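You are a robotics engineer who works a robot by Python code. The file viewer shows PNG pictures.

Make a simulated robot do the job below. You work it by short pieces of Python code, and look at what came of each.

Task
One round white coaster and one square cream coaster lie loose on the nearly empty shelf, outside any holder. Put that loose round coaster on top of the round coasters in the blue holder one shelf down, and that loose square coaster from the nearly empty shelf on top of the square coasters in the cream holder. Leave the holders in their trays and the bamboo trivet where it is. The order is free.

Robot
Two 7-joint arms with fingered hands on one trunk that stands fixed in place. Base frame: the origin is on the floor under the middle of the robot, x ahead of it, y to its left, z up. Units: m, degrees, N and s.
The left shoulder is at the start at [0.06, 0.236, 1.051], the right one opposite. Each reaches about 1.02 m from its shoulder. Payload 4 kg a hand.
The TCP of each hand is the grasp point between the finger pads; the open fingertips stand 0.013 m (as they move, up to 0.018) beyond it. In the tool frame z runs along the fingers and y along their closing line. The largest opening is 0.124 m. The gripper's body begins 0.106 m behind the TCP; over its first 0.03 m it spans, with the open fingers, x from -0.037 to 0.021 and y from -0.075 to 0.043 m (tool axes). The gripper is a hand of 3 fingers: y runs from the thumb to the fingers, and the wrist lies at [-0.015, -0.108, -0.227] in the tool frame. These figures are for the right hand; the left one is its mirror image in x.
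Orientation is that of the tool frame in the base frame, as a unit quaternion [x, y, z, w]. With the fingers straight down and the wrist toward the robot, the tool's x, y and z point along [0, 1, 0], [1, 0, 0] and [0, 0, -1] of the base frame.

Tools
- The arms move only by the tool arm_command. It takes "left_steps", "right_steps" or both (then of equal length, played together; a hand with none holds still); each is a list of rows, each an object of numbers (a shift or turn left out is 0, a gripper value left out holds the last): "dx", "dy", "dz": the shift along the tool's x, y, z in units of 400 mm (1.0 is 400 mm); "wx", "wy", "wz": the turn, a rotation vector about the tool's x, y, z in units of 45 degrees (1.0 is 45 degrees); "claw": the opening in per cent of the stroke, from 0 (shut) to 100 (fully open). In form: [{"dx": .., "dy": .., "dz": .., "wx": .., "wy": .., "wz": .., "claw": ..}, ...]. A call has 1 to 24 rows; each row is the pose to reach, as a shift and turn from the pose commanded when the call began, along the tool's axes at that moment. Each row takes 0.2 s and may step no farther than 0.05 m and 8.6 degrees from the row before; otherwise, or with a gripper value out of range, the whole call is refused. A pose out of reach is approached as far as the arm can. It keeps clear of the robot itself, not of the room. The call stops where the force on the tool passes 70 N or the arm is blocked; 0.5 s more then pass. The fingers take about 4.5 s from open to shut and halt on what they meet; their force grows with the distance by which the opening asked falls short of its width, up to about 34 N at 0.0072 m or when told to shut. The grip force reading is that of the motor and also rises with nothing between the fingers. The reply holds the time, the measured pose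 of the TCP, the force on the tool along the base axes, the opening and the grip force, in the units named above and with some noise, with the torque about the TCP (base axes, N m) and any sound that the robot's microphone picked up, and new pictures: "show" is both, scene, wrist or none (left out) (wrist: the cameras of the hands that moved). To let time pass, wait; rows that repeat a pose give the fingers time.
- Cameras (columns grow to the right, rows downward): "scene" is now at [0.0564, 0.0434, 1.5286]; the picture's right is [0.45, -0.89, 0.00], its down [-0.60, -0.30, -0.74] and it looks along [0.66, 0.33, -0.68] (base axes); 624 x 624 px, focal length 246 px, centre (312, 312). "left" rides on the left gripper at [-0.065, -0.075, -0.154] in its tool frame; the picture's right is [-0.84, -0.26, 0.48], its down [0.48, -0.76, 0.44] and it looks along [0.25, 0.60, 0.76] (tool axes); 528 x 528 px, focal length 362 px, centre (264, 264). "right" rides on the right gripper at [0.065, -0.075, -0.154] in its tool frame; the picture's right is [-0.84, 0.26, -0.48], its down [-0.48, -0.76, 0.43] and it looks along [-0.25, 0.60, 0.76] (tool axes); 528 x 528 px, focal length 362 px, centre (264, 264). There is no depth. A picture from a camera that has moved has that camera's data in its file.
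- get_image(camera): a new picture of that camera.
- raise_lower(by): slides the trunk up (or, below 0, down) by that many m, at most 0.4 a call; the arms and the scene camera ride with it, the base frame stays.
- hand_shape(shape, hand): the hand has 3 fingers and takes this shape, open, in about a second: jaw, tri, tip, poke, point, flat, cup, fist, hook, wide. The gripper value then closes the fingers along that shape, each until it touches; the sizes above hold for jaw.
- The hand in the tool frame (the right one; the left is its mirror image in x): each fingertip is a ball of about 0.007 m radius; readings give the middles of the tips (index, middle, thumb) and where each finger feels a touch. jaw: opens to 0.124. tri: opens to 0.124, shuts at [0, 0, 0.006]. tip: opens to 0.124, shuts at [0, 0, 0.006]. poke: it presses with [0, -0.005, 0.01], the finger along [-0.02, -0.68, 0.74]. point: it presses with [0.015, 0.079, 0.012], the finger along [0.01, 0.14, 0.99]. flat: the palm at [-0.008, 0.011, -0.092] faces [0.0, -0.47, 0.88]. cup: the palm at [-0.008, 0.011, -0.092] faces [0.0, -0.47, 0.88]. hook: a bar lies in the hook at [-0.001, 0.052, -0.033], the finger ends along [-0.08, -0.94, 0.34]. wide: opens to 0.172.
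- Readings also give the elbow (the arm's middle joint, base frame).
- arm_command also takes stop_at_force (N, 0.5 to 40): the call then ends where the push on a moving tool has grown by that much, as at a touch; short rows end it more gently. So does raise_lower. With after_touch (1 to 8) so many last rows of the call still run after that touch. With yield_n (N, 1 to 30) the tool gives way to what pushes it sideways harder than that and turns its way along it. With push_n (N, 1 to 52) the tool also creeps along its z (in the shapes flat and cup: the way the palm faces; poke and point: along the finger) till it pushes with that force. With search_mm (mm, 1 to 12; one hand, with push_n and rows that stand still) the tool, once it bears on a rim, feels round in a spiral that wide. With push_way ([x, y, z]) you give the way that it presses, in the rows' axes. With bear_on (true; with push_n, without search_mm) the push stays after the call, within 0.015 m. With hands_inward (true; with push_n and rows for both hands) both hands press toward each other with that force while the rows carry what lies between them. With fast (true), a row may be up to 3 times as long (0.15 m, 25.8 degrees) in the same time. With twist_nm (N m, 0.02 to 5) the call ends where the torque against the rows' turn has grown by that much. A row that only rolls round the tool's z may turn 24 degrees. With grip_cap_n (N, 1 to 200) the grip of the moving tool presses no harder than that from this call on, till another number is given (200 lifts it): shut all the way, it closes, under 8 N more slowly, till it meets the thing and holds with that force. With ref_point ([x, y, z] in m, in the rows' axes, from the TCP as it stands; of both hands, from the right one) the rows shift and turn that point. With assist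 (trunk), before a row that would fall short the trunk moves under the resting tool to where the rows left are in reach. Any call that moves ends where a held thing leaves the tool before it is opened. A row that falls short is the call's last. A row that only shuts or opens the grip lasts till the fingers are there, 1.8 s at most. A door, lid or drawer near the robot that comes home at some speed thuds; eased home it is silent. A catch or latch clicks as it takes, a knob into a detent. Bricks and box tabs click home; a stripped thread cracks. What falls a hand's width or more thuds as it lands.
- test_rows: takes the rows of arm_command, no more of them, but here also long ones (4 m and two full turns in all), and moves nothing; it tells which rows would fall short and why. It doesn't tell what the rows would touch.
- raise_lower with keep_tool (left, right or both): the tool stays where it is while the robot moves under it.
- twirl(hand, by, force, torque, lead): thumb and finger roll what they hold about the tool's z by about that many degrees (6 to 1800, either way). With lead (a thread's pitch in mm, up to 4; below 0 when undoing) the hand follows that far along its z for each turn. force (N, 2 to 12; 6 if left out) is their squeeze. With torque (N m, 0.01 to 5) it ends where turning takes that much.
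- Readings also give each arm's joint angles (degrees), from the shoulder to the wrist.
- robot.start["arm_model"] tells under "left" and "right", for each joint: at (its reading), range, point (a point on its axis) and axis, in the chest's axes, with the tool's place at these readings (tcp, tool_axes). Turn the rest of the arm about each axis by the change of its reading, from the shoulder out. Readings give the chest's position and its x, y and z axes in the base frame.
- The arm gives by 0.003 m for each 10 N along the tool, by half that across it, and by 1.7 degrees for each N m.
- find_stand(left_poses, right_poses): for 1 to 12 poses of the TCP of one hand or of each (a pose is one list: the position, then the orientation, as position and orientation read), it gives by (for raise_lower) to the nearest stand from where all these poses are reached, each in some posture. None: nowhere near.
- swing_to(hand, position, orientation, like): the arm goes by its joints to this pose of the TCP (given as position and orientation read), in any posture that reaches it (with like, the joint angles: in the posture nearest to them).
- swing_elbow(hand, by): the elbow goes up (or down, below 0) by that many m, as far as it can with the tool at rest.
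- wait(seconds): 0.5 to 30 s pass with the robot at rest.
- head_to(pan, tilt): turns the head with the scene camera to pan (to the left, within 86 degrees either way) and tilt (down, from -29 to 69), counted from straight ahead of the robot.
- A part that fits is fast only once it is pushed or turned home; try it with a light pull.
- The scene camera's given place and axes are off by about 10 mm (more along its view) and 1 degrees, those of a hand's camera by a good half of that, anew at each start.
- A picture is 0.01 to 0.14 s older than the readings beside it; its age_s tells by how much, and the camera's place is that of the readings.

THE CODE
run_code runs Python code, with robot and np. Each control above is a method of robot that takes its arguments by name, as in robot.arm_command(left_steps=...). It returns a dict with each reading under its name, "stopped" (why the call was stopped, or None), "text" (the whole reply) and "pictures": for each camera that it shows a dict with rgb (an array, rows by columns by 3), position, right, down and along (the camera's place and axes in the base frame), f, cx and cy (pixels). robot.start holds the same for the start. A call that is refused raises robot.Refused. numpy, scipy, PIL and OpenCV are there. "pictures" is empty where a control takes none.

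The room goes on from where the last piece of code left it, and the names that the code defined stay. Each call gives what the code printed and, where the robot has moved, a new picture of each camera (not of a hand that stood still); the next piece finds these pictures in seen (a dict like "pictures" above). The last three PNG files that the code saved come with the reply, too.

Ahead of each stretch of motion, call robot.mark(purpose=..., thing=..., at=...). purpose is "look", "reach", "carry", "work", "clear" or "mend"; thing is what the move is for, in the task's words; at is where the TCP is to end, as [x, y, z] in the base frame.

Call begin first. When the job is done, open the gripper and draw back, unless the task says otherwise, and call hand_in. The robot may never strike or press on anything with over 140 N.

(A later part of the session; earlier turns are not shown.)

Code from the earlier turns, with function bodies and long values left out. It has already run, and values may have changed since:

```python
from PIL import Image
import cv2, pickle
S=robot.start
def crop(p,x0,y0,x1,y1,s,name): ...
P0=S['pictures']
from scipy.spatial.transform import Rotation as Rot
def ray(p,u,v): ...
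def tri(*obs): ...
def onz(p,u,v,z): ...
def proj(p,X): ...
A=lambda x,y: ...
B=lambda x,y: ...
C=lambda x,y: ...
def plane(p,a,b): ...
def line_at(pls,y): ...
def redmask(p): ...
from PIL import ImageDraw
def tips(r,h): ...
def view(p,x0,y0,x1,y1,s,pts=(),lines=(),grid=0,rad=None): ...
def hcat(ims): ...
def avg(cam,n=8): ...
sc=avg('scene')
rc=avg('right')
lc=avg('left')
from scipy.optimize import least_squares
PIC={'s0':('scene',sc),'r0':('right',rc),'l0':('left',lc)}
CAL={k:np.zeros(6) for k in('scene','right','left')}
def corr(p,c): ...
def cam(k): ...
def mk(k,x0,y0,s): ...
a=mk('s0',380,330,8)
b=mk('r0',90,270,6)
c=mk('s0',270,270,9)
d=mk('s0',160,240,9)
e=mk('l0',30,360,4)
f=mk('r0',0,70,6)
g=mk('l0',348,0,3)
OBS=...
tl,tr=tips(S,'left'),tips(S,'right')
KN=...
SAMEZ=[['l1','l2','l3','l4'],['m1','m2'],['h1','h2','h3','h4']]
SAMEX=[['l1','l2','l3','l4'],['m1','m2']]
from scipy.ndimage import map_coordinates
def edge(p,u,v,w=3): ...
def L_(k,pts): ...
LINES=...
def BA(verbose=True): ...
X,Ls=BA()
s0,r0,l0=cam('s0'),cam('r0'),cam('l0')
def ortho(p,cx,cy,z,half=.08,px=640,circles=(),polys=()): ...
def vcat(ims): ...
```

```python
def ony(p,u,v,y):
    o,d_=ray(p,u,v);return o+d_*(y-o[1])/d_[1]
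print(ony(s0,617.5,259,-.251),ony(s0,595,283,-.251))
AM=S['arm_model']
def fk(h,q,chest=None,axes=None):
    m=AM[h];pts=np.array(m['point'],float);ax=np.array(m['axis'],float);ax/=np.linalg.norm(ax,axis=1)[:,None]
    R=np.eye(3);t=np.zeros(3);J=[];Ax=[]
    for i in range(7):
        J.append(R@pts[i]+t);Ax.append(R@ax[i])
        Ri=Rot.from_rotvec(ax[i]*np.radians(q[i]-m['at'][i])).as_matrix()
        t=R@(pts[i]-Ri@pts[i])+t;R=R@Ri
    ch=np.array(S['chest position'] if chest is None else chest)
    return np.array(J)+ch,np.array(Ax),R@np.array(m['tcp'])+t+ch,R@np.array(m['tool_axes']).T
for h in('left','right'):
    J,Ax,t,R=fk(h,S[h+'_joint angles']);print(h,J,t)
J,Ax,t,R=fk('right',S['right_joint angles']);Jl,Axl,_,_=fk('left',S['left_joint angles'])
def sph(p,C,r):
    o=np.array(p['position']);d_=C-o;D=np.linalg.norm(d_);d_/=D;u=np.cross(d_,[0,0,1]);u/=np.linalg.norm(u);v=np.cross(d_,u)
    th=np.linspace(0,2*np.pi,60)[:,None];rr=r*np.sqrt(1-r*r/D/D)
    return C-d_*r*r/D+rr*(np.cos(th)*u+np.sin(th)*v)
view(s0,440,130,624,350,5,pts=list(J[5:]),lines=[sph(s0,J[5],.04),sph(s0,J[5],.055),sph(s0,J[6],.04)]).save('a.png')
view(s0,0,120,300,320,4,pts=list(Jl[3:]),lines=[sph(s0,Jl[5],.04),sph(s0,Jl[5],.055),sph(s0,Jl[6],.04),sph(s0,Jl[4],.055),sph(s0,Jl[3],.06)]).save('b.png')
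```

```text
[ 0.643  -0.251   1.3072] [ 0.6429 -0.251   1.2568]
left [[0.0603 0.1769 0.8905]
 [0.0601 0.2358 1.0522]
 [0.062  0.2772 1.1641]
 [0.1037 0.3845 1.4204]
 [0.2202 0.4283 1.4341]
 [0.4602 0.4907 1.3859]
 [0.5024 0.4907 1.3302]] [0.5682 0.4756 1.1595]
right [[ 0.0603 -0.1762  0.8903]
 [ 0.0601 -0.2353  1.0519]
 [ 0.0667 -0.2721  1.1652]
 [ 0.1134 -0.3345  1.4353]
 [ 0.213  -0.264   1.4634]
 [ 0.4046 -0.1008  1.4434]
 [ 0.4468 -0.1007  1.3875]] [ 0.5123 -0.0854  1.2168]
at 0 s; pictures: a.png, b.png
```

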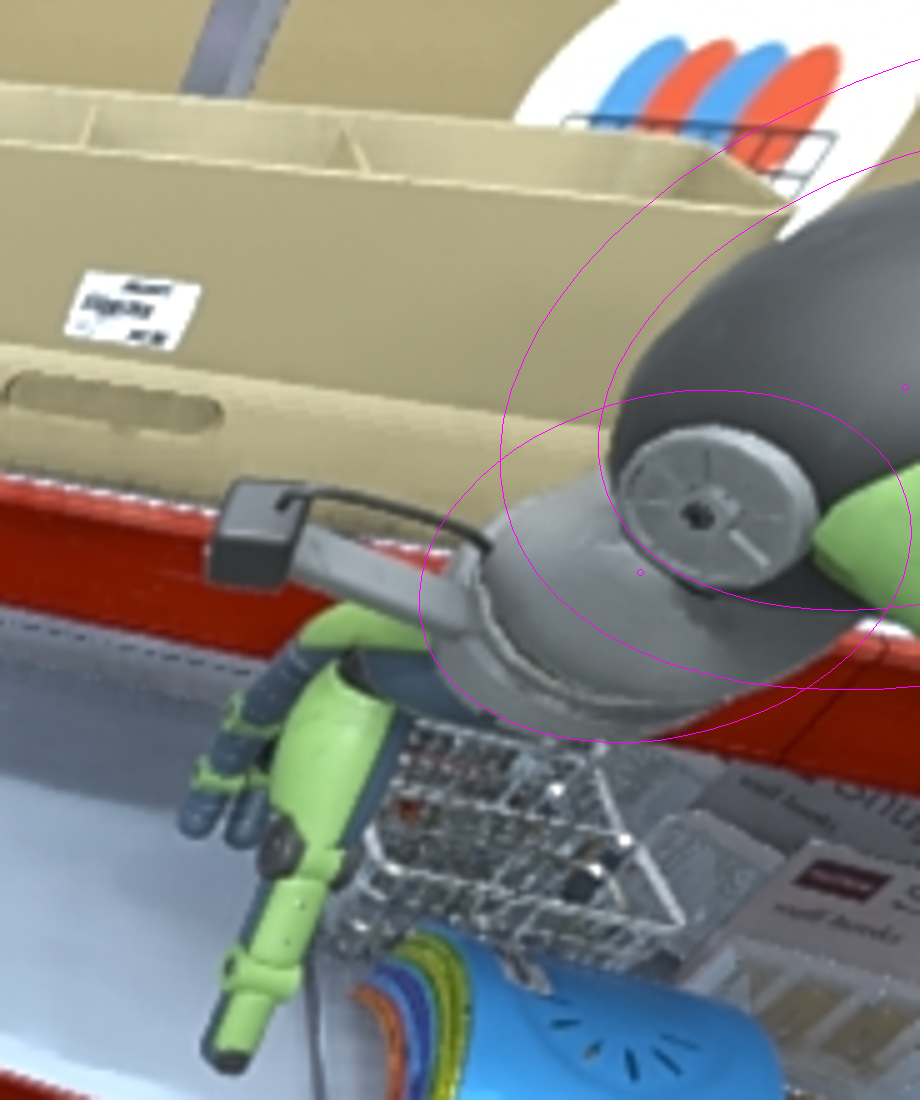

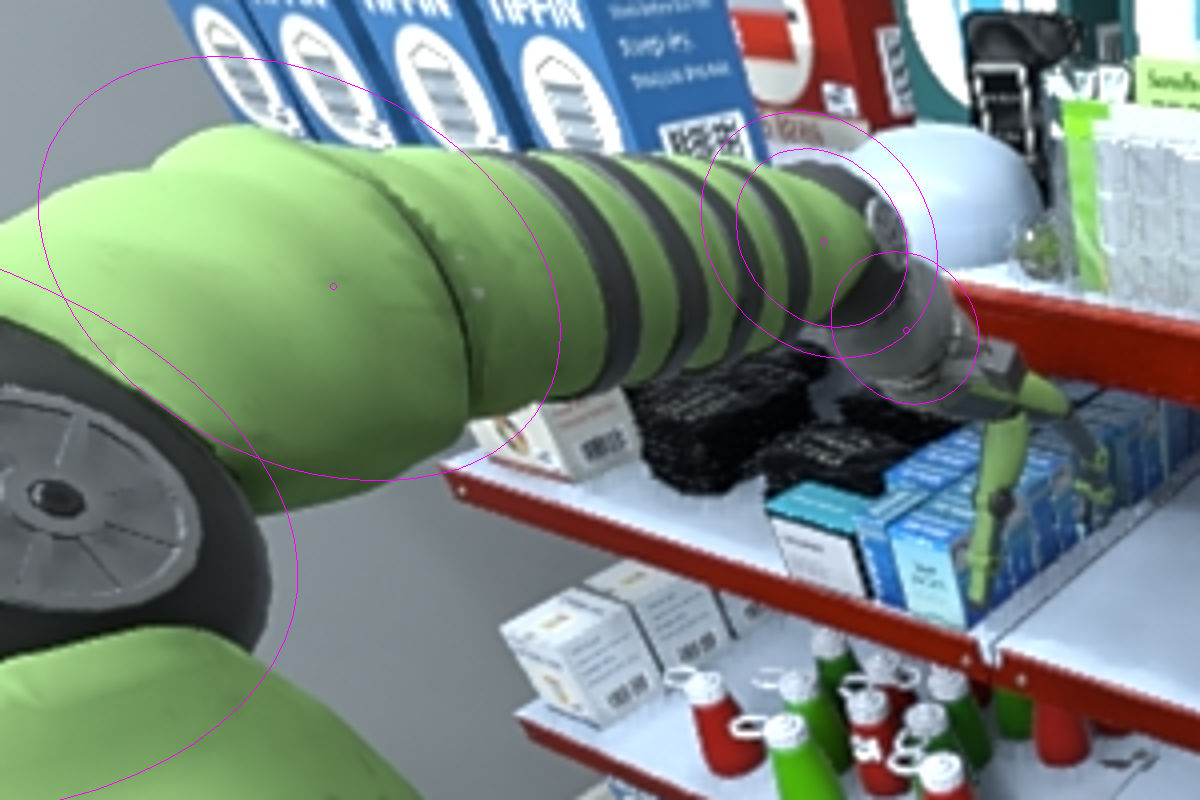

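```python
T=lambda *o:tri(*[(cam(k[0]),k[1],k[2]) for k in o])
print('blue tray FL rim',T(c(232,775),g(252,1110)))
print('cream tray FR rim',T(c(1035,1100),('r0',335/4,60+1118/4)))
print('3rd tray FR rim',T(a(520,712),b(600,708)),T(a(105,535),b(70,480)))
def ori(az,th):
    # tool y at azimuth az, hand leaned by th about it so the wrist comes toward the robot
    y=np.array([np.cos(np.radians(az)),np.sin(np.radians(az)),0]);fw=np.array([y[1],-y[0],0]);fw*=np.sign(fw[0])
    z=fw*np.sin(np.radians(th))+np.array([0,0,-1])*np.cos(np.radians(th))
    return Rot.from_matrix(np.array([np.cross(y,z),y,z]).T)
def ikstep(h,q,P,R,chest):
    q=np.array(q,float)
    for _ in range(30):
        J,Ax,t,Rm=fk(h,q,chest)
        e_=np.r_[P-t,(R*Rot.from_matrix(Rm).inv()).as_rotvec()]
        if np.linalg.norm(e_)<1e-4:break
        Jm=np.vstack([np.cross(Ax,t-J).T,Ax.T]);q+=np.degrees(Jm.T@np.linalg.solve(Jm@Jm.T+1e-4*np.eye(6),e_))
    return q
from scipy.spatial.transform import Slerp
def segd(p,a_,b_):
    t=np.clip((p-a_)@(b_-a_)/((b_-a_)@(b_-a_)),0,1);return np.linalg.norm(a_+t*(b_-a_)-p)
RAILS=[(.643,1.257),(.643,1.31),(.678,.9),(.68,.947)]
def clear(J):return [round(min(segd(np.array(r_),J[i][[0,2]],J[i+1][[0,2]]) for i in(3,4,5)),3) for r_ in RAILS]
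W=[(np.array(S['left_position']),Rot.from_quat(S['left_orientation'])),([.62,.25,1.05],ori(55,28)),([.788,.145,.975],ori(72,35)),([.6,.2,1.0],ori(72,35)),([.6,.35,.69],ori(90,35)),([.7835,.35,.65],ori(90,35)),([.6,.3,.69],ori(90,35)),([.6,.2,1.0],ori(72,35)),([.77,.14,.97],ori(72,35)),([.6,.15,1.0],ori(72,35)),([.6,.11,.69],ori(92,35)),([.76,.11,.65],ori(92,35))]
for dz in(0,-.12,-.2):
    ch=np.array(S['chest position'])+[0,0,dz];q=S['left_joint angles'];print('dz',dz)
    for s_ in np.linspace(0,1,10):q=ikstep('left',q,*W[0],ch-[0,0,dz*(1-s_)])
    for (p0,R0),(p1,R1) in zip(W,W[1:]):
        sl=Slerp([0,1],Rot.concatenate([R0,R1]))
        for s_ in np.linspace(0,1,12):q=ikstep('left',q,np.array(p0)*(1-s_)+np.array(p1)*s_,sl(s_),ch)
        J=fk('left',q,ch)[0];print(p1,q.round(0),J[3].round(2),J[5].round(3),np.array(clear(J)))
print(robot.find_stand(left_poses=[list(map(float,p))+R.as_quat().tolist() for p,R in W[1:]])['text'])
```

```text
blue tray FL rim (array([0.6379, 0.4184, 0.6483]), [0.0004, 0.0004])
cream tray FR rim (array([0.6464, 0.021 , 0.6449]), [0.0009, 0.0009])
3rd tray FR rim (array([ 0.6462, -0.2009,  0.6366]), [0.0009, 0.0009]) (array([ 0.6438, -0.014 ,  0.6407]), [0.0026, 0.0026])
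dz 0
[0.62, 0.25, 1.05] [ -0.   9.  11. 122. -84.  39. 132.] [0.16 0.36 1.42] [0.46  0.231 1.243] [0.151 0.18  0.34  0.302]
[0.788, 0.145, 0.975] [-10.  42.  10.  93. -91.  57. 157.] [0.35 0.27 1.33] [0.619 0.087 1.152] [0.096 0.137 0.207 0.16 ]
[0.6, 0.2, 1.0] [-10.  17.  11. 129. -94.  56. 171.] [0.21 0.33 1.41] [0.431 0.142 1.177] [0.21  0.245 0.308 0.276]
[0.6, 0.35, 0.69] [   8.   55.   -2.  123. -129.   63.  215.] [0.4  0.35 1.22] [0.458 0.242 0.867] [0.236 0.255 0.204 0.226]
[0.7835, 0.35, 0.65] [   7.   69.   -1.   84. -114.   51.  190.] [0.44 0.32 1.13] [0.641 0.242 0.827] [0.229 0.266 0.066 0.089]
[0.6, 0.3, 0.69] [   3.   57.   -0.  122. -123.   65.  216.] [0.42 0.32 1.22] [0.458 0.192 0.867] [0.228 0.246 0.204 0.223]
[0.6, 0.2, 1.0] [-10.  17.  10. 129. -94.  56. 171.] [0.21 0.33 1.41] [0.431 0.142 1.177] [0.21  0.245 0.308 0.276]
[0.77, 0.14, 0.97] [-11.  40.  10.  97. -92.  57. 160.] [0.34 0.27 1.33] [0.601 0.082 1.147] [0.109 0.148 0.204 0.158]
[0.6, 0.15, 1.0] [-15.  21.  13. 126. -91.  61. 173.] [0.23 0.31 1.41] [0.431 0.092 1.177] [0.21  0.245 0.308 0.276]
[0.6, 0.11, 0.69] [-16.  68.   6. 111. -99.  71. 214.] [0.43 0.17 1.2 ] [ 0.461 -0.002  0.867] [0.224 0.244 0.202 0.218]
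[0.76, 0.11, 0.65] [-12.  80.   5.  77. -96.  66. 191.] [0.45 0.17 1.11] [ 0.621 -0.002  0.827] [0.24  0.278 0.082 0.103]
dz -0.12
[0.62, 0.25, 1.05] [  2.   3.  18. 110. -64.  48. 109.] [0.12 0.36 1.31] [0.46  0.231 1.243] [0.151 0.18  0.34  0.302]
[0.788, 0.145, 0.975] [-10.  35.  16.  85. -82.  64. 141.] [0.31 0.29 1.24] [0.619 0.087 1.152] [0.106 0.155 0.207 0.16 ]
[0.6, 0.2, 1.0] [ -8.   8.  18. 120. -78.  61. 150.] [0.15 0.35 1.31] [0.431 0.142 1.177] [0.21  0.245 0.308 0.276]
[0.6, 0.35, 0.69] [   7.   37.    3.  129. -118.   60.  202.] [0.33 0.36 1.2 ] [0.458 0.242 0.867] [0.294 0.323 0.204 0.228]
[0.7835, 0.35, 0.65] [   6.   55.    3.   92. -107.   53.  181.] [0.41 0.34 1.1 ] [0.641 0.242 0.827] [0.267 0.308 0.072 0.1  ]
[0.6, 0.3, 0.69] [   2.   40.    5.  129. -113.   64.  203.] [0.35 0.34 1.19] [0.458 0.192 0.867] [0.286 0.314 0.204 0.228]
[0.6, 0.2, 1.0] [ -9.   8.  17. 120. -78.  61. 150.] [0.15 0.35 1.31] [0.431 0.142 1.177] [0.21  0.245 0.308 0.276]
[0.77, 0.14, 0.97] [-11.  34.  16.  89. -82.  64. 144.] [0.31 0.29 1.24] [0.601 0.082 1.147] [0.117 0.165 0.204 0.158]
[0.6, 0.15, 1.0] [-13.  12.  20. 117. -77.  66. 153.] [0.17 0.33 1.3 ] [0.431 0.092 1.177] [0.21  0.245 0.308 0.276]
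[0.6, 0.11, 0.69] [-17.  53.  11. 117. -91.  74. 205.] [0.38 0.21 1.17] [ 0.461 -0.002  0.867] [0.271 0.297 0.202 0.226]
[0.76, 0.11, 0.65] [-13.  66.   8.  85. -92.  70. 185.] [0.43 0.19 1.08] [ 0.621 -0.002  0.827] [0.272 0.313 0.086 0.111]
dz -0.2
[0.62, 0.25, 1.05] [ -4.   2.  16.  99. -56.  57.  99.] [0.11 0.36 1.23] [0.46  0.231 1.243] [0.151 0.18  0.34  0.302]
[0.788, 0.145, 0.975] [-15.  33.  14.  77. -75.  68. 131.] [0.3  0.28 1.17] [0.619 0.087 1.152] [0.108 0.16  0.207 0.16 ]
[0.6, 0.2, 1.0] [-13.   4.  16. 111. -70.  66. 137.] [0.12 0.35 1.23] [0.431 0.142 1.177] [0.21  0.245 0.308 0.276]
[0.6, 0.35, 0.69] [   1.   26.    1.  130. -108.   56.  191.] [0.27 0.35 1.17] [0.458 0.242 0.867] [0.336 0.367 0.204 0.228]
[0.7835, 0.35, 0.65] [  2.  47.   1.  94. -99.  52. 173.] [0.38 0.33 1.08] [0.641 0.242 0.827] [0.293 0.338 0.075 0.108]
[0.6, 0.3, 0.69] [  -4.   29.    3.  129. -103.   60.  192.] [0.29 0.33 1.17] [0.458 0.192 0.867] [0.328 0.36  0.204 0.228]
[0.6, 0.2, 1.0] [-14.   4.  15. 111. -70.  66. 137.] [0.12 0.35 1.23] [0.431 0.142 1.177] [0.21  0.245 0.308 0.276]
[0.77, 0.14, 0.97] [-15.  31.  14.  81. -75.  68. 134.] [0.29 0.28 1.18] [0.601 0.082 1.147] [0.118 0.168 0.204 0.158]
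[0.6, 0.15, 1.0] [-18.   9.  17. 108. -70.  71. 142.] [0.15 0.33 1.23] [0.431 0.092 1.177] [0.21  0.245 0.308 0.276]
[0.6, 0.11, 0.69] [-21.  43.  10. 117. -84.  74. 196.] [0.34 0.22 1.14] [ 0.461 -0.002  0.867] [0.311 0.344 0.202 0.226]
[0.76, 0.11, 0.65] [-16.  58.   7.  87. -86.  71. 179.] [0.4  0.2  1.05] [ 0.621 -0.002  0.827] [0.299 0.344 0.089 0.119]
by: -0.1
at 0 s; pictures: scene
```

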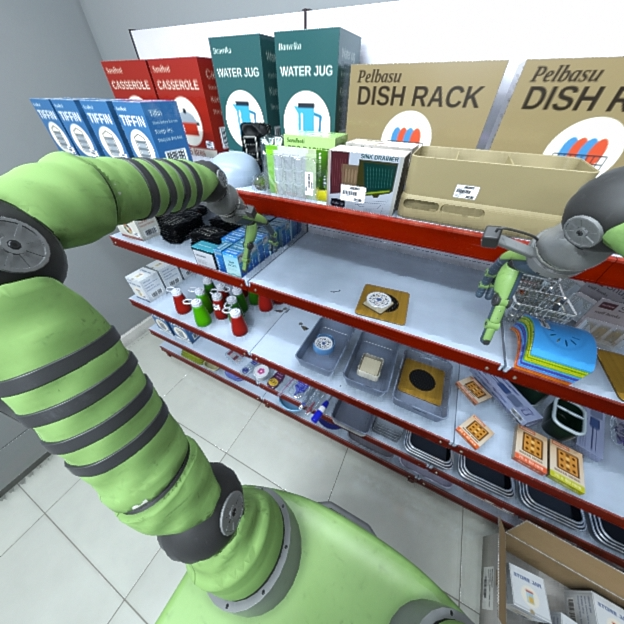

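```python
def family(h,P,R,ch,q0):
    rg=np.array(AM[h]['range']);q=ikstep(h,q0,np.array(P),R,ch);out=[]
    for sgn in(1,-1):
        qq=q.copy();prev=None
        for i in range(14):
            J,Ax,t,Rm=fk(h,qq,ch);n=np.linalg.svd(np.vstack([np.cross(Ax,t-J).T,Ax.T]))[2][-1]
            n=n*sgn*np.sign(n[2]) if prev is None else n*np.sign(n@prev);prev=n
            if i%2==0 and not(sgn<0 and i==0):out.append((sgn*i,qq.copy(),J))
            qq=ikstep(h,qq+n*14,np.array(P),R,ch)
    for i,qq,J in sorted(out,key=lambda x:x[0]):
        m=np.min(np.minimum(qq-rg[:,0],rg[:,1]-qq))
        if m>-12:print('   ',qq.round(0),'elbow',J[3].round(2),'margin',round(m),min(clear(J)))
def sim(h,W,dz,q=None,ch=None,pr=True):
    if ch is None:
        ch=np.array(S['chest position'])+[0,0,dz];q=S[h+'_joint angles']
        for s_ in np.linspace(0,1,10):q=ikstep(h,q,*W[0],ch-[0,0,dz*(1-s_)])
    for (p0,R0),(p1,R1) in zip(W,W[1:]):
        sl=Slerp([0,1],Rot.concatenate([R0,R1]))
        for s_ in np.linspace(0,1,12):q=ikstep(h,q,np.array(p0)*(1-s_)+np.array(p1)*s_,sl(s_),ch)
        J=fk(h,q,ch)[0];print(p1,q.round(0),J[3].round(2),J[5].round(3),np.array(clear(J)))
ch=np.array(S['chest position'])+[0,0,-.25]
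print('pre-blue');family('left',[.6,.35,.69],ori(90,35),ch,[1,26,1,130,-108,56,191])
print('pick');family('left',[.788,.145,.975],ori(72,35),ch,[-15,33,14,77,-75,68,131])
print('left cam low');sim('left',[W[0],([.62,.25,1.05],ori(-70,28)),([.788,.145,.975],ori(-100,40)),([.6,.2,1.0],ori(-90,40)),([.6,.35,.69],ori(-90,40)),([.7835,.35,.65],ori(-90,40))],-.2)
print('right cam low');sim('right',[(np.array(S['right_position']),Rot.from_quat(S['right_orientation'])),([.6,.1,1.05],ori(55,28)),([.77,.14,.97],ori(72,40)),([.6,.13,1.0],ori(72,40)),([.6,.11,.69],ori(92,40)),([.76,.11,.65],ori(92,40))],-.2)
```

```text
pre-blue
    [-64.  58. -82. 129. -55.   2. 159.] elbow [0.24 0.04 1.1 ] margin 13 0.204
    [-63.  55. -80. 129. -75.   5. 178.] elbow [0.24 0.05 1.11] margin -6 0.204
    [-19.  21. -18. 129. -99.  49. 184.] elbow [0.23 0.32 1.15] margin -12 0.204
    [  -1.   20.    2.  129. -101.   56.  182.] elbow [0.23 0.36 1.14] margin -10 0.204
    [  17.   21.   22.  129. -103.   62.  181.] elbow [0.23 0.39 1.12] margin -9 0.204
    [  34.   26.   42.  129. -105.   71.  178.] elbow [0.24 0.44 1.1 ] margin -6 0.204
    [  48.   34.   60.  129. -109.   82.  175.] elbow [0.25 0.49 1.05] margin -3 0.204
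    [  57.   48.   75.  129. -116.   96.  169.] elbow [0.26 0.54 0.97] margin 3 0.204
    [  60.   64.   86.  129. -125.  111.  160.] elbow [0.27 0.57 0.86] margin 4 0.204
    [  60.   80.   95.  129. -137.  124.  148.] elbow [0.29 0.56 0.76] margin -9 0.204
pick
    [-62.  61. -91.  70.  22.  51.  77.] elbow [0.26 0.03 1.08] margin 56 0.108
    [-61.  53. -77.  70.   2.  49.  89.] elbow [0.25 0.07 1.11] margin 65 0.108
    [-57.  45. -63.  70. -17.  50. 100.] elbow [0.25 0.11 1.13] margin 65 0.108
    [-51.  39. -46.  70. -34.  54. 110.] elbow [0.25 0.16 1.14] margin 61 0.108
    [-41.  34. -27.  70. -49.  59. 117.] elbow [0.26 0.2  1.14] margin 55 0.108
    [-29.  32.  -6.  70. -61.  65. 121.] elbow [0.28 0.24 1.14] margin 50 0.108
    [-16.  33.  15.  70. -72.  72. 124.] elbow [0.3  0.27 1.12] margin 43 0.108
    [ -4.  36.  36.  70. -84.  80. 126.] elbow [0.32 0.3  1.1 ] margin 35 0.108
    [  5.  42.  56.  70. -96.  89. 126.] elbow [0.35 0.33 1.07] margin 26 0.108
    [  11.   51.   75.   70. -111.   99.  124.] elbow [0.38 0.34 1.02] margin 16 0.108
    [  12.   61.   91.   70. -127.  109.  118.] elbow [0.41 0.34 0.97] margin 6 0.108
    [  11.   71.  106.   70. -145.  116.  110.] elbow [0.43 0.31 0.92] margin -1 0.108
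    [   7.   80.  120.   70. -165.  120.   99.] elbow [0.45 0.28 0.88] margin -5 0.108
left cam low
[0.62, 0.25, 1.05] [  5.   4.  14.  90.   5.  51. -79.] [0.13 0.37 1.22] [0.496 0.319 1.257] [0.119 0.148 0.34  0.299]
[0.788, 0.145, 0.975] [   7.   34.   22.   66.   11.   54. -114.] [0.31 0.36 1.14] [0.675 0.274 1.158] [0.097 0.15  0.217 0.17 ]
[0.6, 0.2, 1.0] [  18.    0.   24.  105.   26.   42. -118.] [0.1  0.37 1.23] [0.466 0.308 1.183] [0.183 0.217 0.298 0.263]
[0.6, 0.35, 0.69] [  40.   22.   16.  118.   57.   33. -183.] [0.21 0.46 1.15] [0.466 0.458 0.873] [0.377 0.409 0.189 0.213]
[0.7835, 0.35, 0.65] [  25.   45.    8.   83.   45.   38. -163.] [0.34 0.44 1.05] [0.649 0.458 0.833] [0.322 0.366 0.07  0.107]
right cam low
[0.6, 0.1, 1.05] [-36.  27.  16.  79. -46.  53.  -3.] [ 0.23 -0.22  1.21] [0.462 0.065 1.257] [0.144 0.169 0.352 0.313]
[0.77, 0.14, 0.97] [-26.  47.  20.  62. -49.  38. -30.] [ 0.34 -0.18  1.13] [0.609 0.079 1.153] [0.109 0.16  0.212 0.165]
[0.6, 0.13, 1.0] [-35.  26.  15.  93. -55.  35.  -8.] [ 0.22 -0.23  1.22] [0.439 0.069 1.183] [0.195 0.231 0.308 0.274]
[0.6, 0.11, 0.69] [  -5.   46.   29.  117. -150.   19.   56.] [ 0.37 -0.28  1.1 ] [ 0.47  -0.002  0.873] [0.307 0.343 0.187 0.211]
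[0.76, 0.11, 0.65] [  -9.   59.   17.   86. -150.   -0.   52.] [ 0.41 -0.23  1.04] [ 0.63  -0.002  0.833] [0.303 0.349 0.079 0.111]
at 0 s; pictures: none, as the robot has not moved
```

```python
robot.mark(purpose='reach',thing='loose round white coaster',at=[.788,.145,.975])
r=robot.raise_lower(by=-.1)
r=robot.hand_shape(shape='tip',hand='left');print(r['text']);LAST=r
PIC['s1']=('scene',avg('scene'));PIC['r1']=('right',avg('right'));PIC['l1']=('left',avg('left'))
```

```text
time: 2.6
left_position: [0.5689, 0.4768, 1.0558]
left_orientation: [0.707, 0.708, -0.001, 0.0]
left_wrist_force: [-0.3, -0.4, -0.1]
left_wrist_torque: [0.01, 0.01, -0.01]
left_opening: 0.1235
left_gripper_force: 0.2
left_shape: tip
left_fingertips: [[-0.0001, 0.069, 0.0049], [0.0088, -0.0069, -0.0506], [-0.0002, -0.0694, 0.0016]]
left_joint angles: [16.8, 1.0, -0.7, 94.4, -6.6, 43.6, -21.2]
left_elbow: [0.1033, 0.3844, 1.3179]
right_position: [0.5143, -0.0854, 1.1153]
right_orientation: [0.707, 0.707, -0.001, 0.0]
right_wrist_force: [0.6, -0.9, 0.4]
right_wrist_torque: [0.02, -0.01, -0.02]
right_opening: 0.1237
right_gripper_force: 0.1
right_shape: jaw
right_fingertips: [[0.0081, 0.0686, 0.0051], [-0.0094, 0.0696, 0.005], [-0.0002, -0.0687, 0.0019]]
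right_joint angles: [-33.5, 4.0, 3.8, 103.3, -43.3, 58.7, 49.2]
right_elbow: [0.1133, -0.3365, 1.3352]
trunk travel left (down, up): [-0.314, 0.276]
chest position: [0.001, 0.0008, 0.9515]
chest axes: [[1.0, 0.0, -0.0012], [0.0, 1.0, -0.0006], [0.0012, 0.0006, 1.0]]
head pan, tilt: [26.7, 42.4]
at 3 s; pictures: scene, right, left
```

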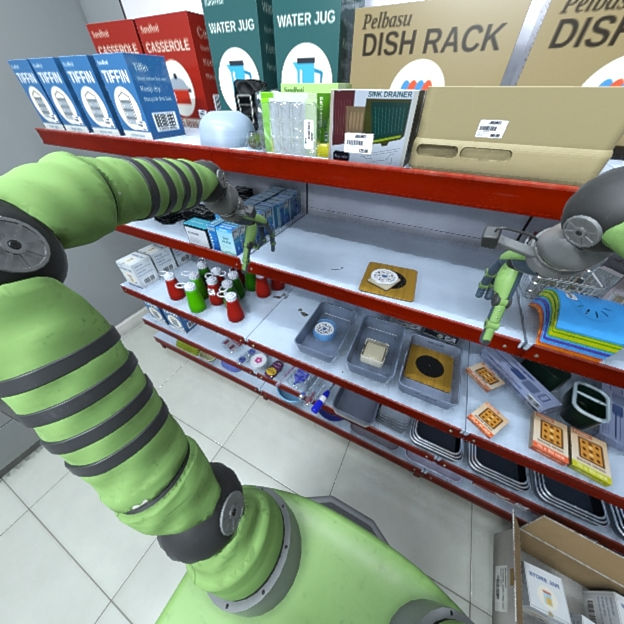

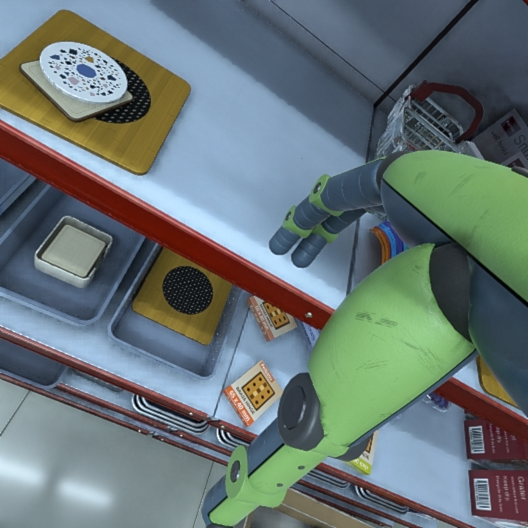

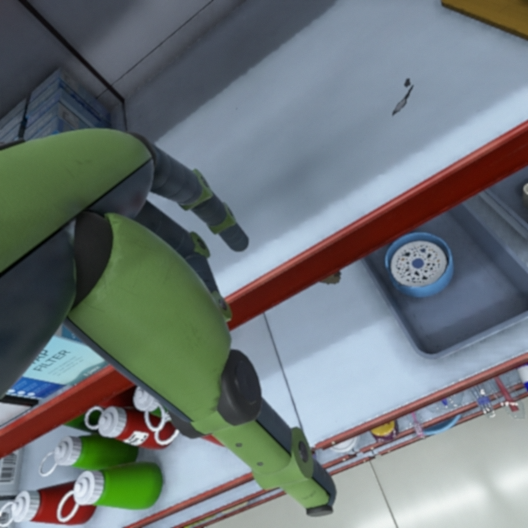

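```python
NORM={k:np.array([1.,0,0]) for k in('m1','m2','l1','l2','l3','l4','k2')}
def track(n,k,ref=None,w=7,sr=6,Xn=None):
    p=cam(k);Xn=X[n] if Xn is None else Xn
    if (Xn-p['position'])@p['along']<.05:return None
    u,v=proj(p,Xn);H=p['rgb'].shape[0]
    if min(u,v)<w+2 or max(u,v)>H-w-2:return None
    o=ref or ([o for o in OBS[n] if PIC[o[0]][0]==PIC[k][0]] or [None])[0]
    if o is None:return None
    q=cam(o[0]);nn=NORM.get(n,np.array([0,0,1.]));st=.2
    t=np.arange(-w,w+.01,st);U,V=np.meshgrid(u+t,v+t)
    D=p['along']+((U-p['cx'])/p['f'])[...,None]*p['right']+((V-p['cy'])/p['f'])[...,None]*p['down']
    Pw=p['position']+D*(((Xn-p['position'])@nn)/(D@nn))[...,None]
    uv=(proj(q,Pw)-proj(q,Xn)+[o[1],o[2]]-.5).astype(np.float32)
    tp=cv2.remap(q['rgb'].astype(np.float32),uv[...,0],uv[...,1],cv2.INTER_CUBIC,borderMode=cv2.BORDER_REPLICATE)
    t=np.arange(-w-sr,w+sr+.01,st);U,V=np.meshgrid(u+t-.5,v+t-.5)
    se=cv2.remap(p['rgb'].astype(np.float32),U.astype(np.float32),V.astype(np.float32),cv2.INTER_CUBIC,borderMode=cv2.BORDER_REPLICATE)
    m=cv2.matchTemplate(se,tp,cv2.TM_CCOEFF_NORMED);j,i=np.unravel_index(m.argmax(),m.shape)
    return (k,u-sr+i*st,v-sr+j*st,.4),float(m.max())
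def addpic(k,th=.88,names=None):
    for n in names or OBS:
        if n in('box1','box2','ring','cream'):continue
        t=track(n,k)
        if t and t[1]>th:OBS[n].append(t[0]);print(k,n,round(t[1],2),(np.array(t[0][1:3])-proj(cam(k),X[n])).round(1),end='; ')
    print()
for k in('s1','r1','l1'):addpic(k)
X,Ls=BA()
s1,r1,l1=cam('s1'),cam('r1'),cam('l1')
hcat([ortho(r1,.78,.14,X['rdot'][2]),view(r1,10,30,150,140,6)]).save('b.png')
vcat([hcat([ortho(l1,*X['bdot']),ortho(s1,*X['bdot'])]),hcat([ortho(r1,*X['cream']),ortho(s1,*X['cream'])])]).save('c.png')
```

```text
s1 m1 0.96 [ 0.  -0.2]; s1 l1 0.99 [ 0.2 -0.2]; s1 l2 0.91 [-0.6  0. ]; s1 k2 0.96 [-0.2  0. ]; s1 h1 0.99 [0.  0.2]; s1 h2 0.99 [0.  0.2]; s1 h3 0.98 [0. 0.]; s1 h4 0.98 [0.  0.2]; s1 h5 0.97 [0.2 0.2]; s1 rdot 0.91 [0.2 0. ]; s1 l3 0.95 [0.6 0. ]; s1 l4 0.97 [0.4 0.4]; 
r1 m1 0.96 [-0.6 -0.2]; r1 k2 0.91 [-0.4  0. ]; r1 h1 0.98 [-0.6  0. ]; r1 h2 0.91 [-0.8  0. ]; r1 h3 0.99 [-0.6  0.2]; r1 h4 0.99 [-0.6  0. ]; r1 h5 0.89 [-0.8  0. ]; r1 rdot 0.99 [-0.6  0. ]; 
l1 bdot 1.0 [ 0.  -0.6]; l1 scr 0.99 [-0.2 -1.2]; l1 l3 0.98 [ 0.2 -0.4]; 
rms 0.4021198560435958 worst [('scrs0', np.float64(-1.8)), ('priorleft', np.float64(1.6)), ('priorleft', np.float64(1.4)), ('kns0', np.float64(1.3)), ('box2s0', np.float64(1.1)), ('knr0', np.float64(-1.1)), ('l2s1', np.float64(1.0)), ('box2s0', np.float64(1.0))]
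scene [ 0.3434 -0.3312 -0.2871] [ 0.002  -0.0043  0.0108] sd [0.158  0.1795 0.1343] [0.0028 0.0022 0.002 ]
right [0.0497 0.1956 0.223 ] [-0.0007 -0.0008  0.0006] sd [0.1783 0.1813 0.1272] [0.0009 0.0008 0.0027]
left [0.1923 0.0996 0.595 ] [ 0.0006  0.0052 -0.0027] sd [0.21   0.1981 0.155 ] [0.001  0.001  0.0032]
yaw -0.23368595371651493
m1 [ 0.6812 -0.2163  0.9159] [0.003  0.002  0.0032]
m2 [ 0.6814 -0.2864  0.9158] [0.0031 0.0025 0.0034]
l1 [ 0.598  -0.2144  0.5584] [0.0035 0.0025 0.0053]
l2 [ 0.5979 -0.2843  0.5581] [0.0036 0.0029 0.0053]
k2 [ 0.6013 -0.2838  0.2956] [0.0044 0.0038 0.0095]
h1 [ 0.715  -0.3109  0.6006] [0.004  0.0031 0.0052]
h2 [ 0.687  -0.3551  0.6006] [0.0039 0.0034 0.0052]
h3 [ 0.6392 -0.3257  0.6009] [0.0036 0.0031 0.0051]
h4 [ 0.6678 -0.2815  0.6007] [0.0037 0.0029 0.0052]
h5 [ 0.8195 -0.322   0.6017] [0.0056 0.0039 0.0072]
rdot [0.7888 0.1457 0.9636] [0.0038 0.0014 0.0034]
bdot [0.7847 0.3503 0.6206] [0.0046 0.0018 0.0071]
scr [0.7945 0.2992 0.951 ] [0.0035 0.0014 0.0033]
l3 [0.5945 0.6188 0.5583] [0.0031 0.0027 0.0053]
l4 [0.5938 0.6897 0.5581] [0.0032 0.0032 0.0053]
box1 [0.6931 0.8183 1.0443] [0.0096 0.0175 0.0117]
box2 [0.6848 0.823  1.0212] [0.0097 0.0188 0.0134]
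ring [0.6341 1.0469 0.7246] [0.0057 0.0167 0.0151]
cream [0.7607 0.1123 0.6167] [0.0091 0.0035 0.0177]
topbot [0.6391 1.2576] [0.0082 0.0042]
midtop [0.6877 0.9415] [0.0033 0.0043]
midbot [0.6792 0.8982] [0.0033 0.0048]
lowtop [0.603  0.5769] [0.0033 0.0067]
at 3 s; pictures: b.png, c.png
```

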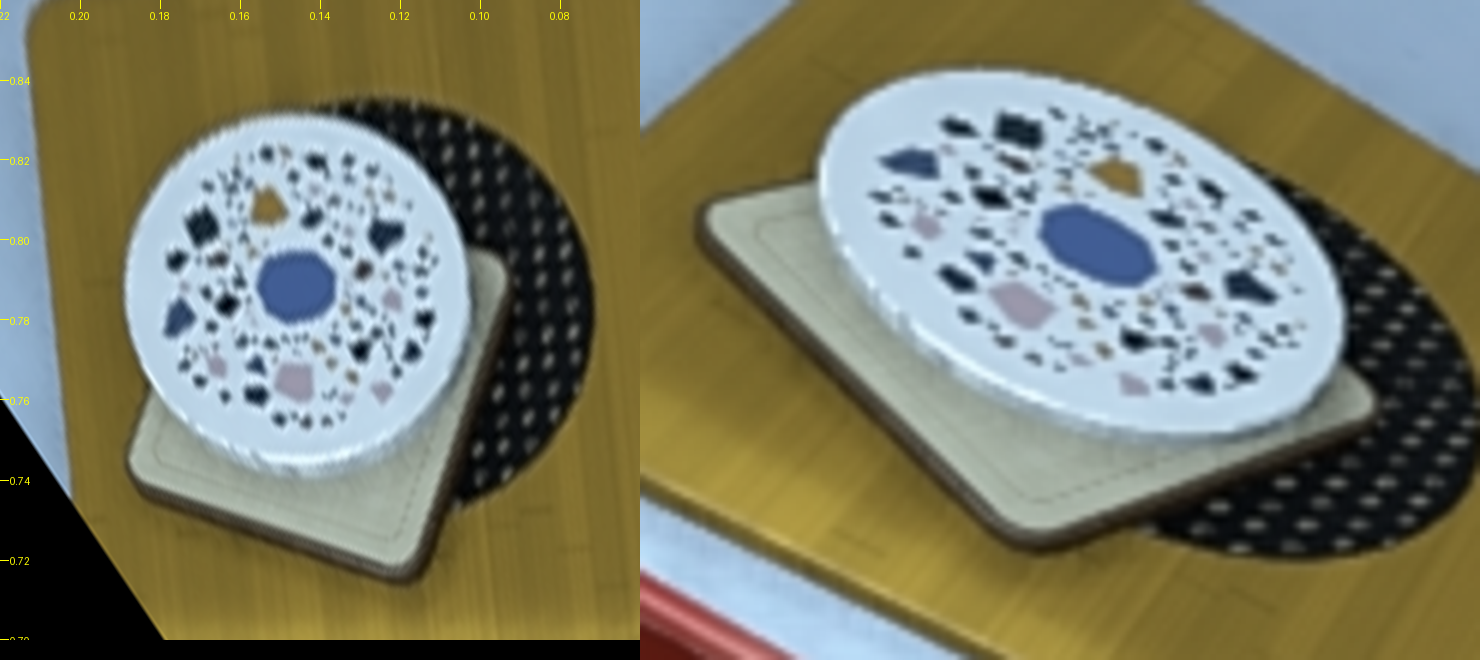

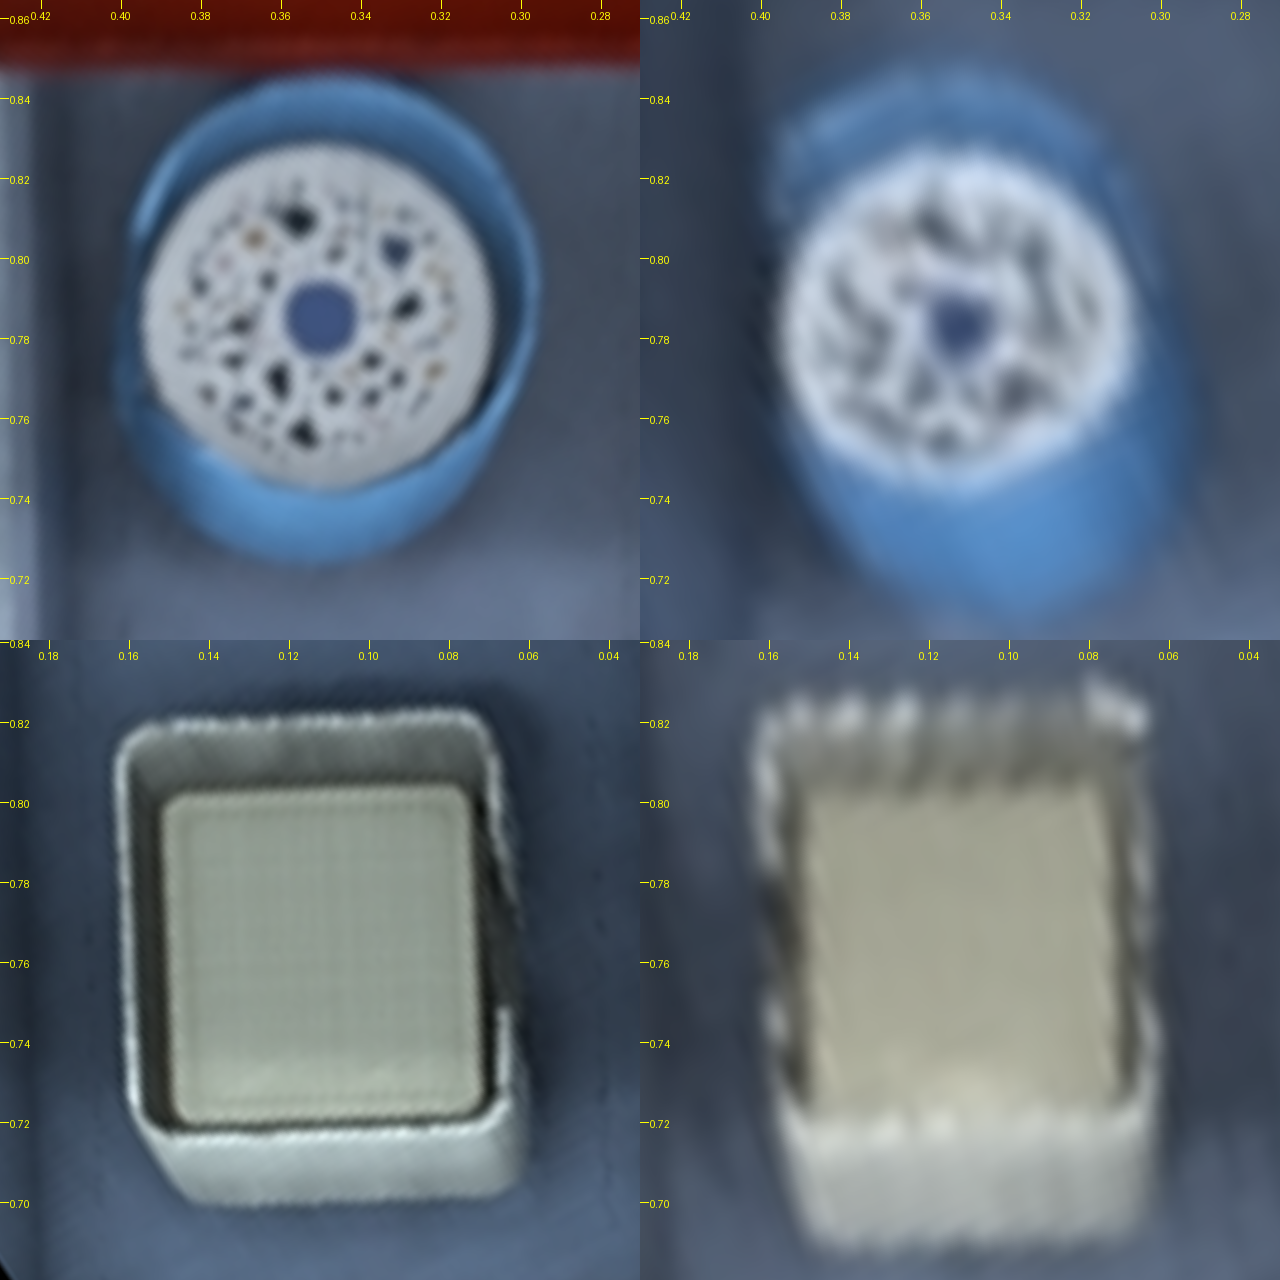

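```python
from scipy.interpolate import PchipInterpolator
def pose(h,r=None):
    r=r or LAST;return np.array(r[h+'_position']),Rot.from_quat(r[h+'_orientation'])
def mkrows(p0,R0,way,claw=None,step=.03,ang=6.5,n=None,ease=True):
    P=np.array([p0]+[w[0] for w in way],float);RV=np.array([np.zeros(3)]+[(R0.inv()*w[1]).as_rotvec() for w in way])
    seg=np.maximum(np.maximum(np.linalg.norm(np.diff(P,axis=0),axis=1)/step,np.degrees(np.linalg.norm(np.diff(RV,axis=0),axis=1))/ang),1e-3)
    s=np.r_[0,np.cumsum(seg)];n=n or int(min(24,max(2,np.ceil(s[-1]*1.25))))
    t=np.arange(1,n+1)/n
    if ease:t=.5*t+.5*(3*t*t-2*t**3)
    Pi=PchipInterpolator(s,P)(t*s[-1]);Ri=PchipInterpolator(s,RV)(t*s[-1]);rows=[]
    for p,rv in zip(Pi,Ri):
        dd=R0.inv().apply(p-p0)/.4;w=np.degrees(rv)/45
        row=dict(zip(('dx','dy','dz','wx','wy','wz'),map(float,np.r_[dd,w])))
        if claw is not None:row['claw']=float(claw)
        rows.append(row)
    return rows,[(p,R0*Rot.from_rotvec(rv)) for p,rv in zip(Pi,Ri)]
def preview(h,ps):
    q=LAST[h+'_joint angles'];ch=np.array(LAST['chest position']);sx=1 if h=='right' else -1
    for i,(p,R) in enumerate(ps):
        q=ikstep(h,q,p,R,ch);J=fk(h,q,ch)[0]
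        if i%3==2 or i==len(ps)-1:print(p.round(3),q.round(0),'wr',J[5].round(3),'cam',(p+R.apply([.065*sx,-.075,-.154])).round(3),'kn',(p+R.apply([0,.08,-.04])).round(3),min(clear(J)))
def brief(r,h):
    print('t',r['time'],'stopped',r['stopped'])
    for l in r['text'].split('\n'):
        if l.startswith(h) or not l.startswith(('left','right','time','chest axes','head')):print(' ',l)
ps=[robot.get_image(camera='left')['pictures']['left'] for _ in range(4)]
print([ (q['position'],q['along']) for q in ps])
rows,ps=mkrows(*pose('left'),[([.63,.29,1.045],ori(45,20)),([.755,.155,1.012],ori(72,35))],claw=84)
print(len(rows));preview('left',ps);print(robot.test_rows(left_steps=rows)['text'])
```

```text
[(array([0.4941, 0.4123, 1.2105]), array([ 0.5962,  0.2537, -0.7616])), (array([0.4941, 0.4123, 1.2105]), array([ 0.5962,  0.2537, -0.7616])), (array([0.4941, 0.4123, 1.2105]), array([ 0.5962,  0.2537, -0.7616])), (array([0.4941, 0.4123, 1.2105]), array([ 0.5962,  0.2537, -0.7616]))]
18
[0.575 0.433 1.055] [ 14.  -0.   2.  99. -17.  40.   3.] wr [0.461 0.446 1.279] cam [0.51  0.368 1.213] kn [0.652 0.452 1.096] 0.143
[0.593 0.372 1.052] [ 10.  -0.   6. 104. -34.  38.  40.] wr [0.468 0.377 1.27 ] cam [0.539 0.309 1.215] kn [0.661 0.415 1.092] 0.138
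[0.622 0.305 1.046] [  4.   4.  11. 106. -53.  42.  79.] wr [0.484 0.297 1.256] cam [0.575 0.245 1.213] kn [0.674 0.368 1.085] 0.127
[0.663 0.241 1.037] [ -3.  11.  13. 104. -66.  50. 110.] wr [0.512 0.217 1.237] cam [0.615 0.184 1.205] kn [0.695 0.317 1.073] 0.113
[0.714 0.189 1.023] [-10.  21.  12.  98. -75.  57. 131.] wr [0.552 0.146 1.21 ] cam [0.662 0.131 1.189] kn [0.729 0.271 1.057] 0.099
[0.755 0.155 1.012] [-14.  29.  11.  91. -79.  62. 142.] wr [0.586 0.097 1.189] cam [0.698 0.095 1.175] kn [0.758 0.238 1.045] 0.088
every row is in reach
left fingertips at the last pose, as now bent (base frame): [[0.778, 0.219, 1.009], [0.717, 0.159, 1.05], [0.734, 0.088, 1.012]]
at 3 s; pictures: scene
```

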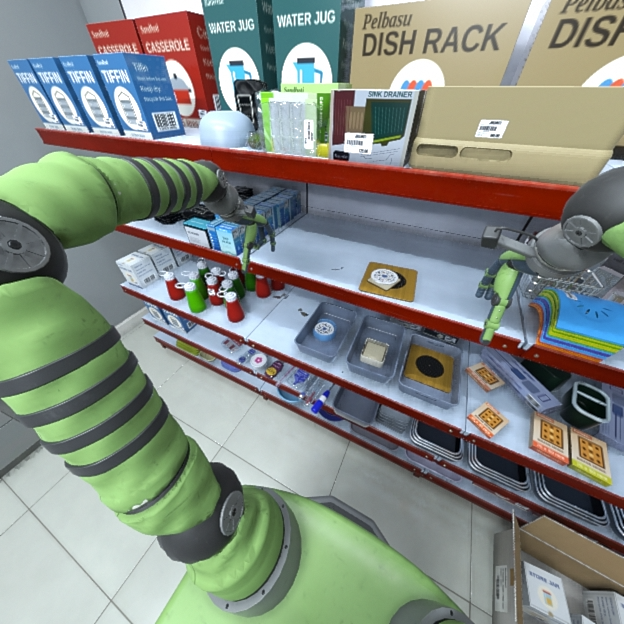

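```python
CMD={h:pose(h) for h in('left','right')}
HIST={'left':[(S,P0['left']),(LAST,PIC['l1'][1])],'right':[(S,P0['right']),(LAST,PIC['r1'][1])]}
def go(h,way,claw=None,step=.03,ang=6.5,n=None,hold=0,**kw):
    global LAST
    rows,ps=mkrows(*CMD[h],way,claw,step,ang,n);rows+= [rows[-1]]*hold
    r=robot.arm_command(**{h+'_steps':rows},**kw);LAST=r
    CMD[h]=ps[-1] if not r['stopped'] else pose(h)
    brief(r,h);return r
def snap(k):
    t={'s':'scene','l':'left','r':'right'}[k[0]];PIC[k]=(t,avg(t));RD[k]=LAST
    if t!='scene':HIST[t].append((LAST,PIC[k][1]))
    return cam(k)
RD={}
r=go('left',[([.63,.29,1.045],ori(45,20)),([.755,.155,1.012],ori(72,35))],claw=84)
l2=snap('l2');r2=snap('r2');s2=snap('s2')
view(l2,0,0,528,528,2.5,pts=list(tips(r,'left'))+[X['rdot']],rad=.007,grid=20).save('a.png')
```

```text
t 7.4 stopped None
  left_position: [0.754, 0.155, 1.0132]
  left_orientation: [0.149, 0.942, -0.046, 0.297]
  left_wrist_force: [-0.1, -0.3, -0.9]
  left_wrist_torque: [-0.02, -0.05, -0.02]
  left_opening: 0.1044
  left_gripper_force: 0.1
  left_shape: tip
  left_fingertips: [[0.0004, 0.0588, 0.0051], [0.0093, -0.0082, -0.0582], [0.0003, -0.0603, 0.0041]]
  left_joint angles: [-15.2, 28.9, 9.6, 91.7, -78.0, 61.6, 142.0]
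  left_elbow: [0.2761, 0.2882, 1.2872]
  left joints allow a turn about the tool's z of: [360.0, -110.0]
  trunk travel left (down, up): [-0.314, 0.276]
  chest position: [0.0012, 0.0003, 0.9513]
at 7 s; pictures: scene, left, a.png
```

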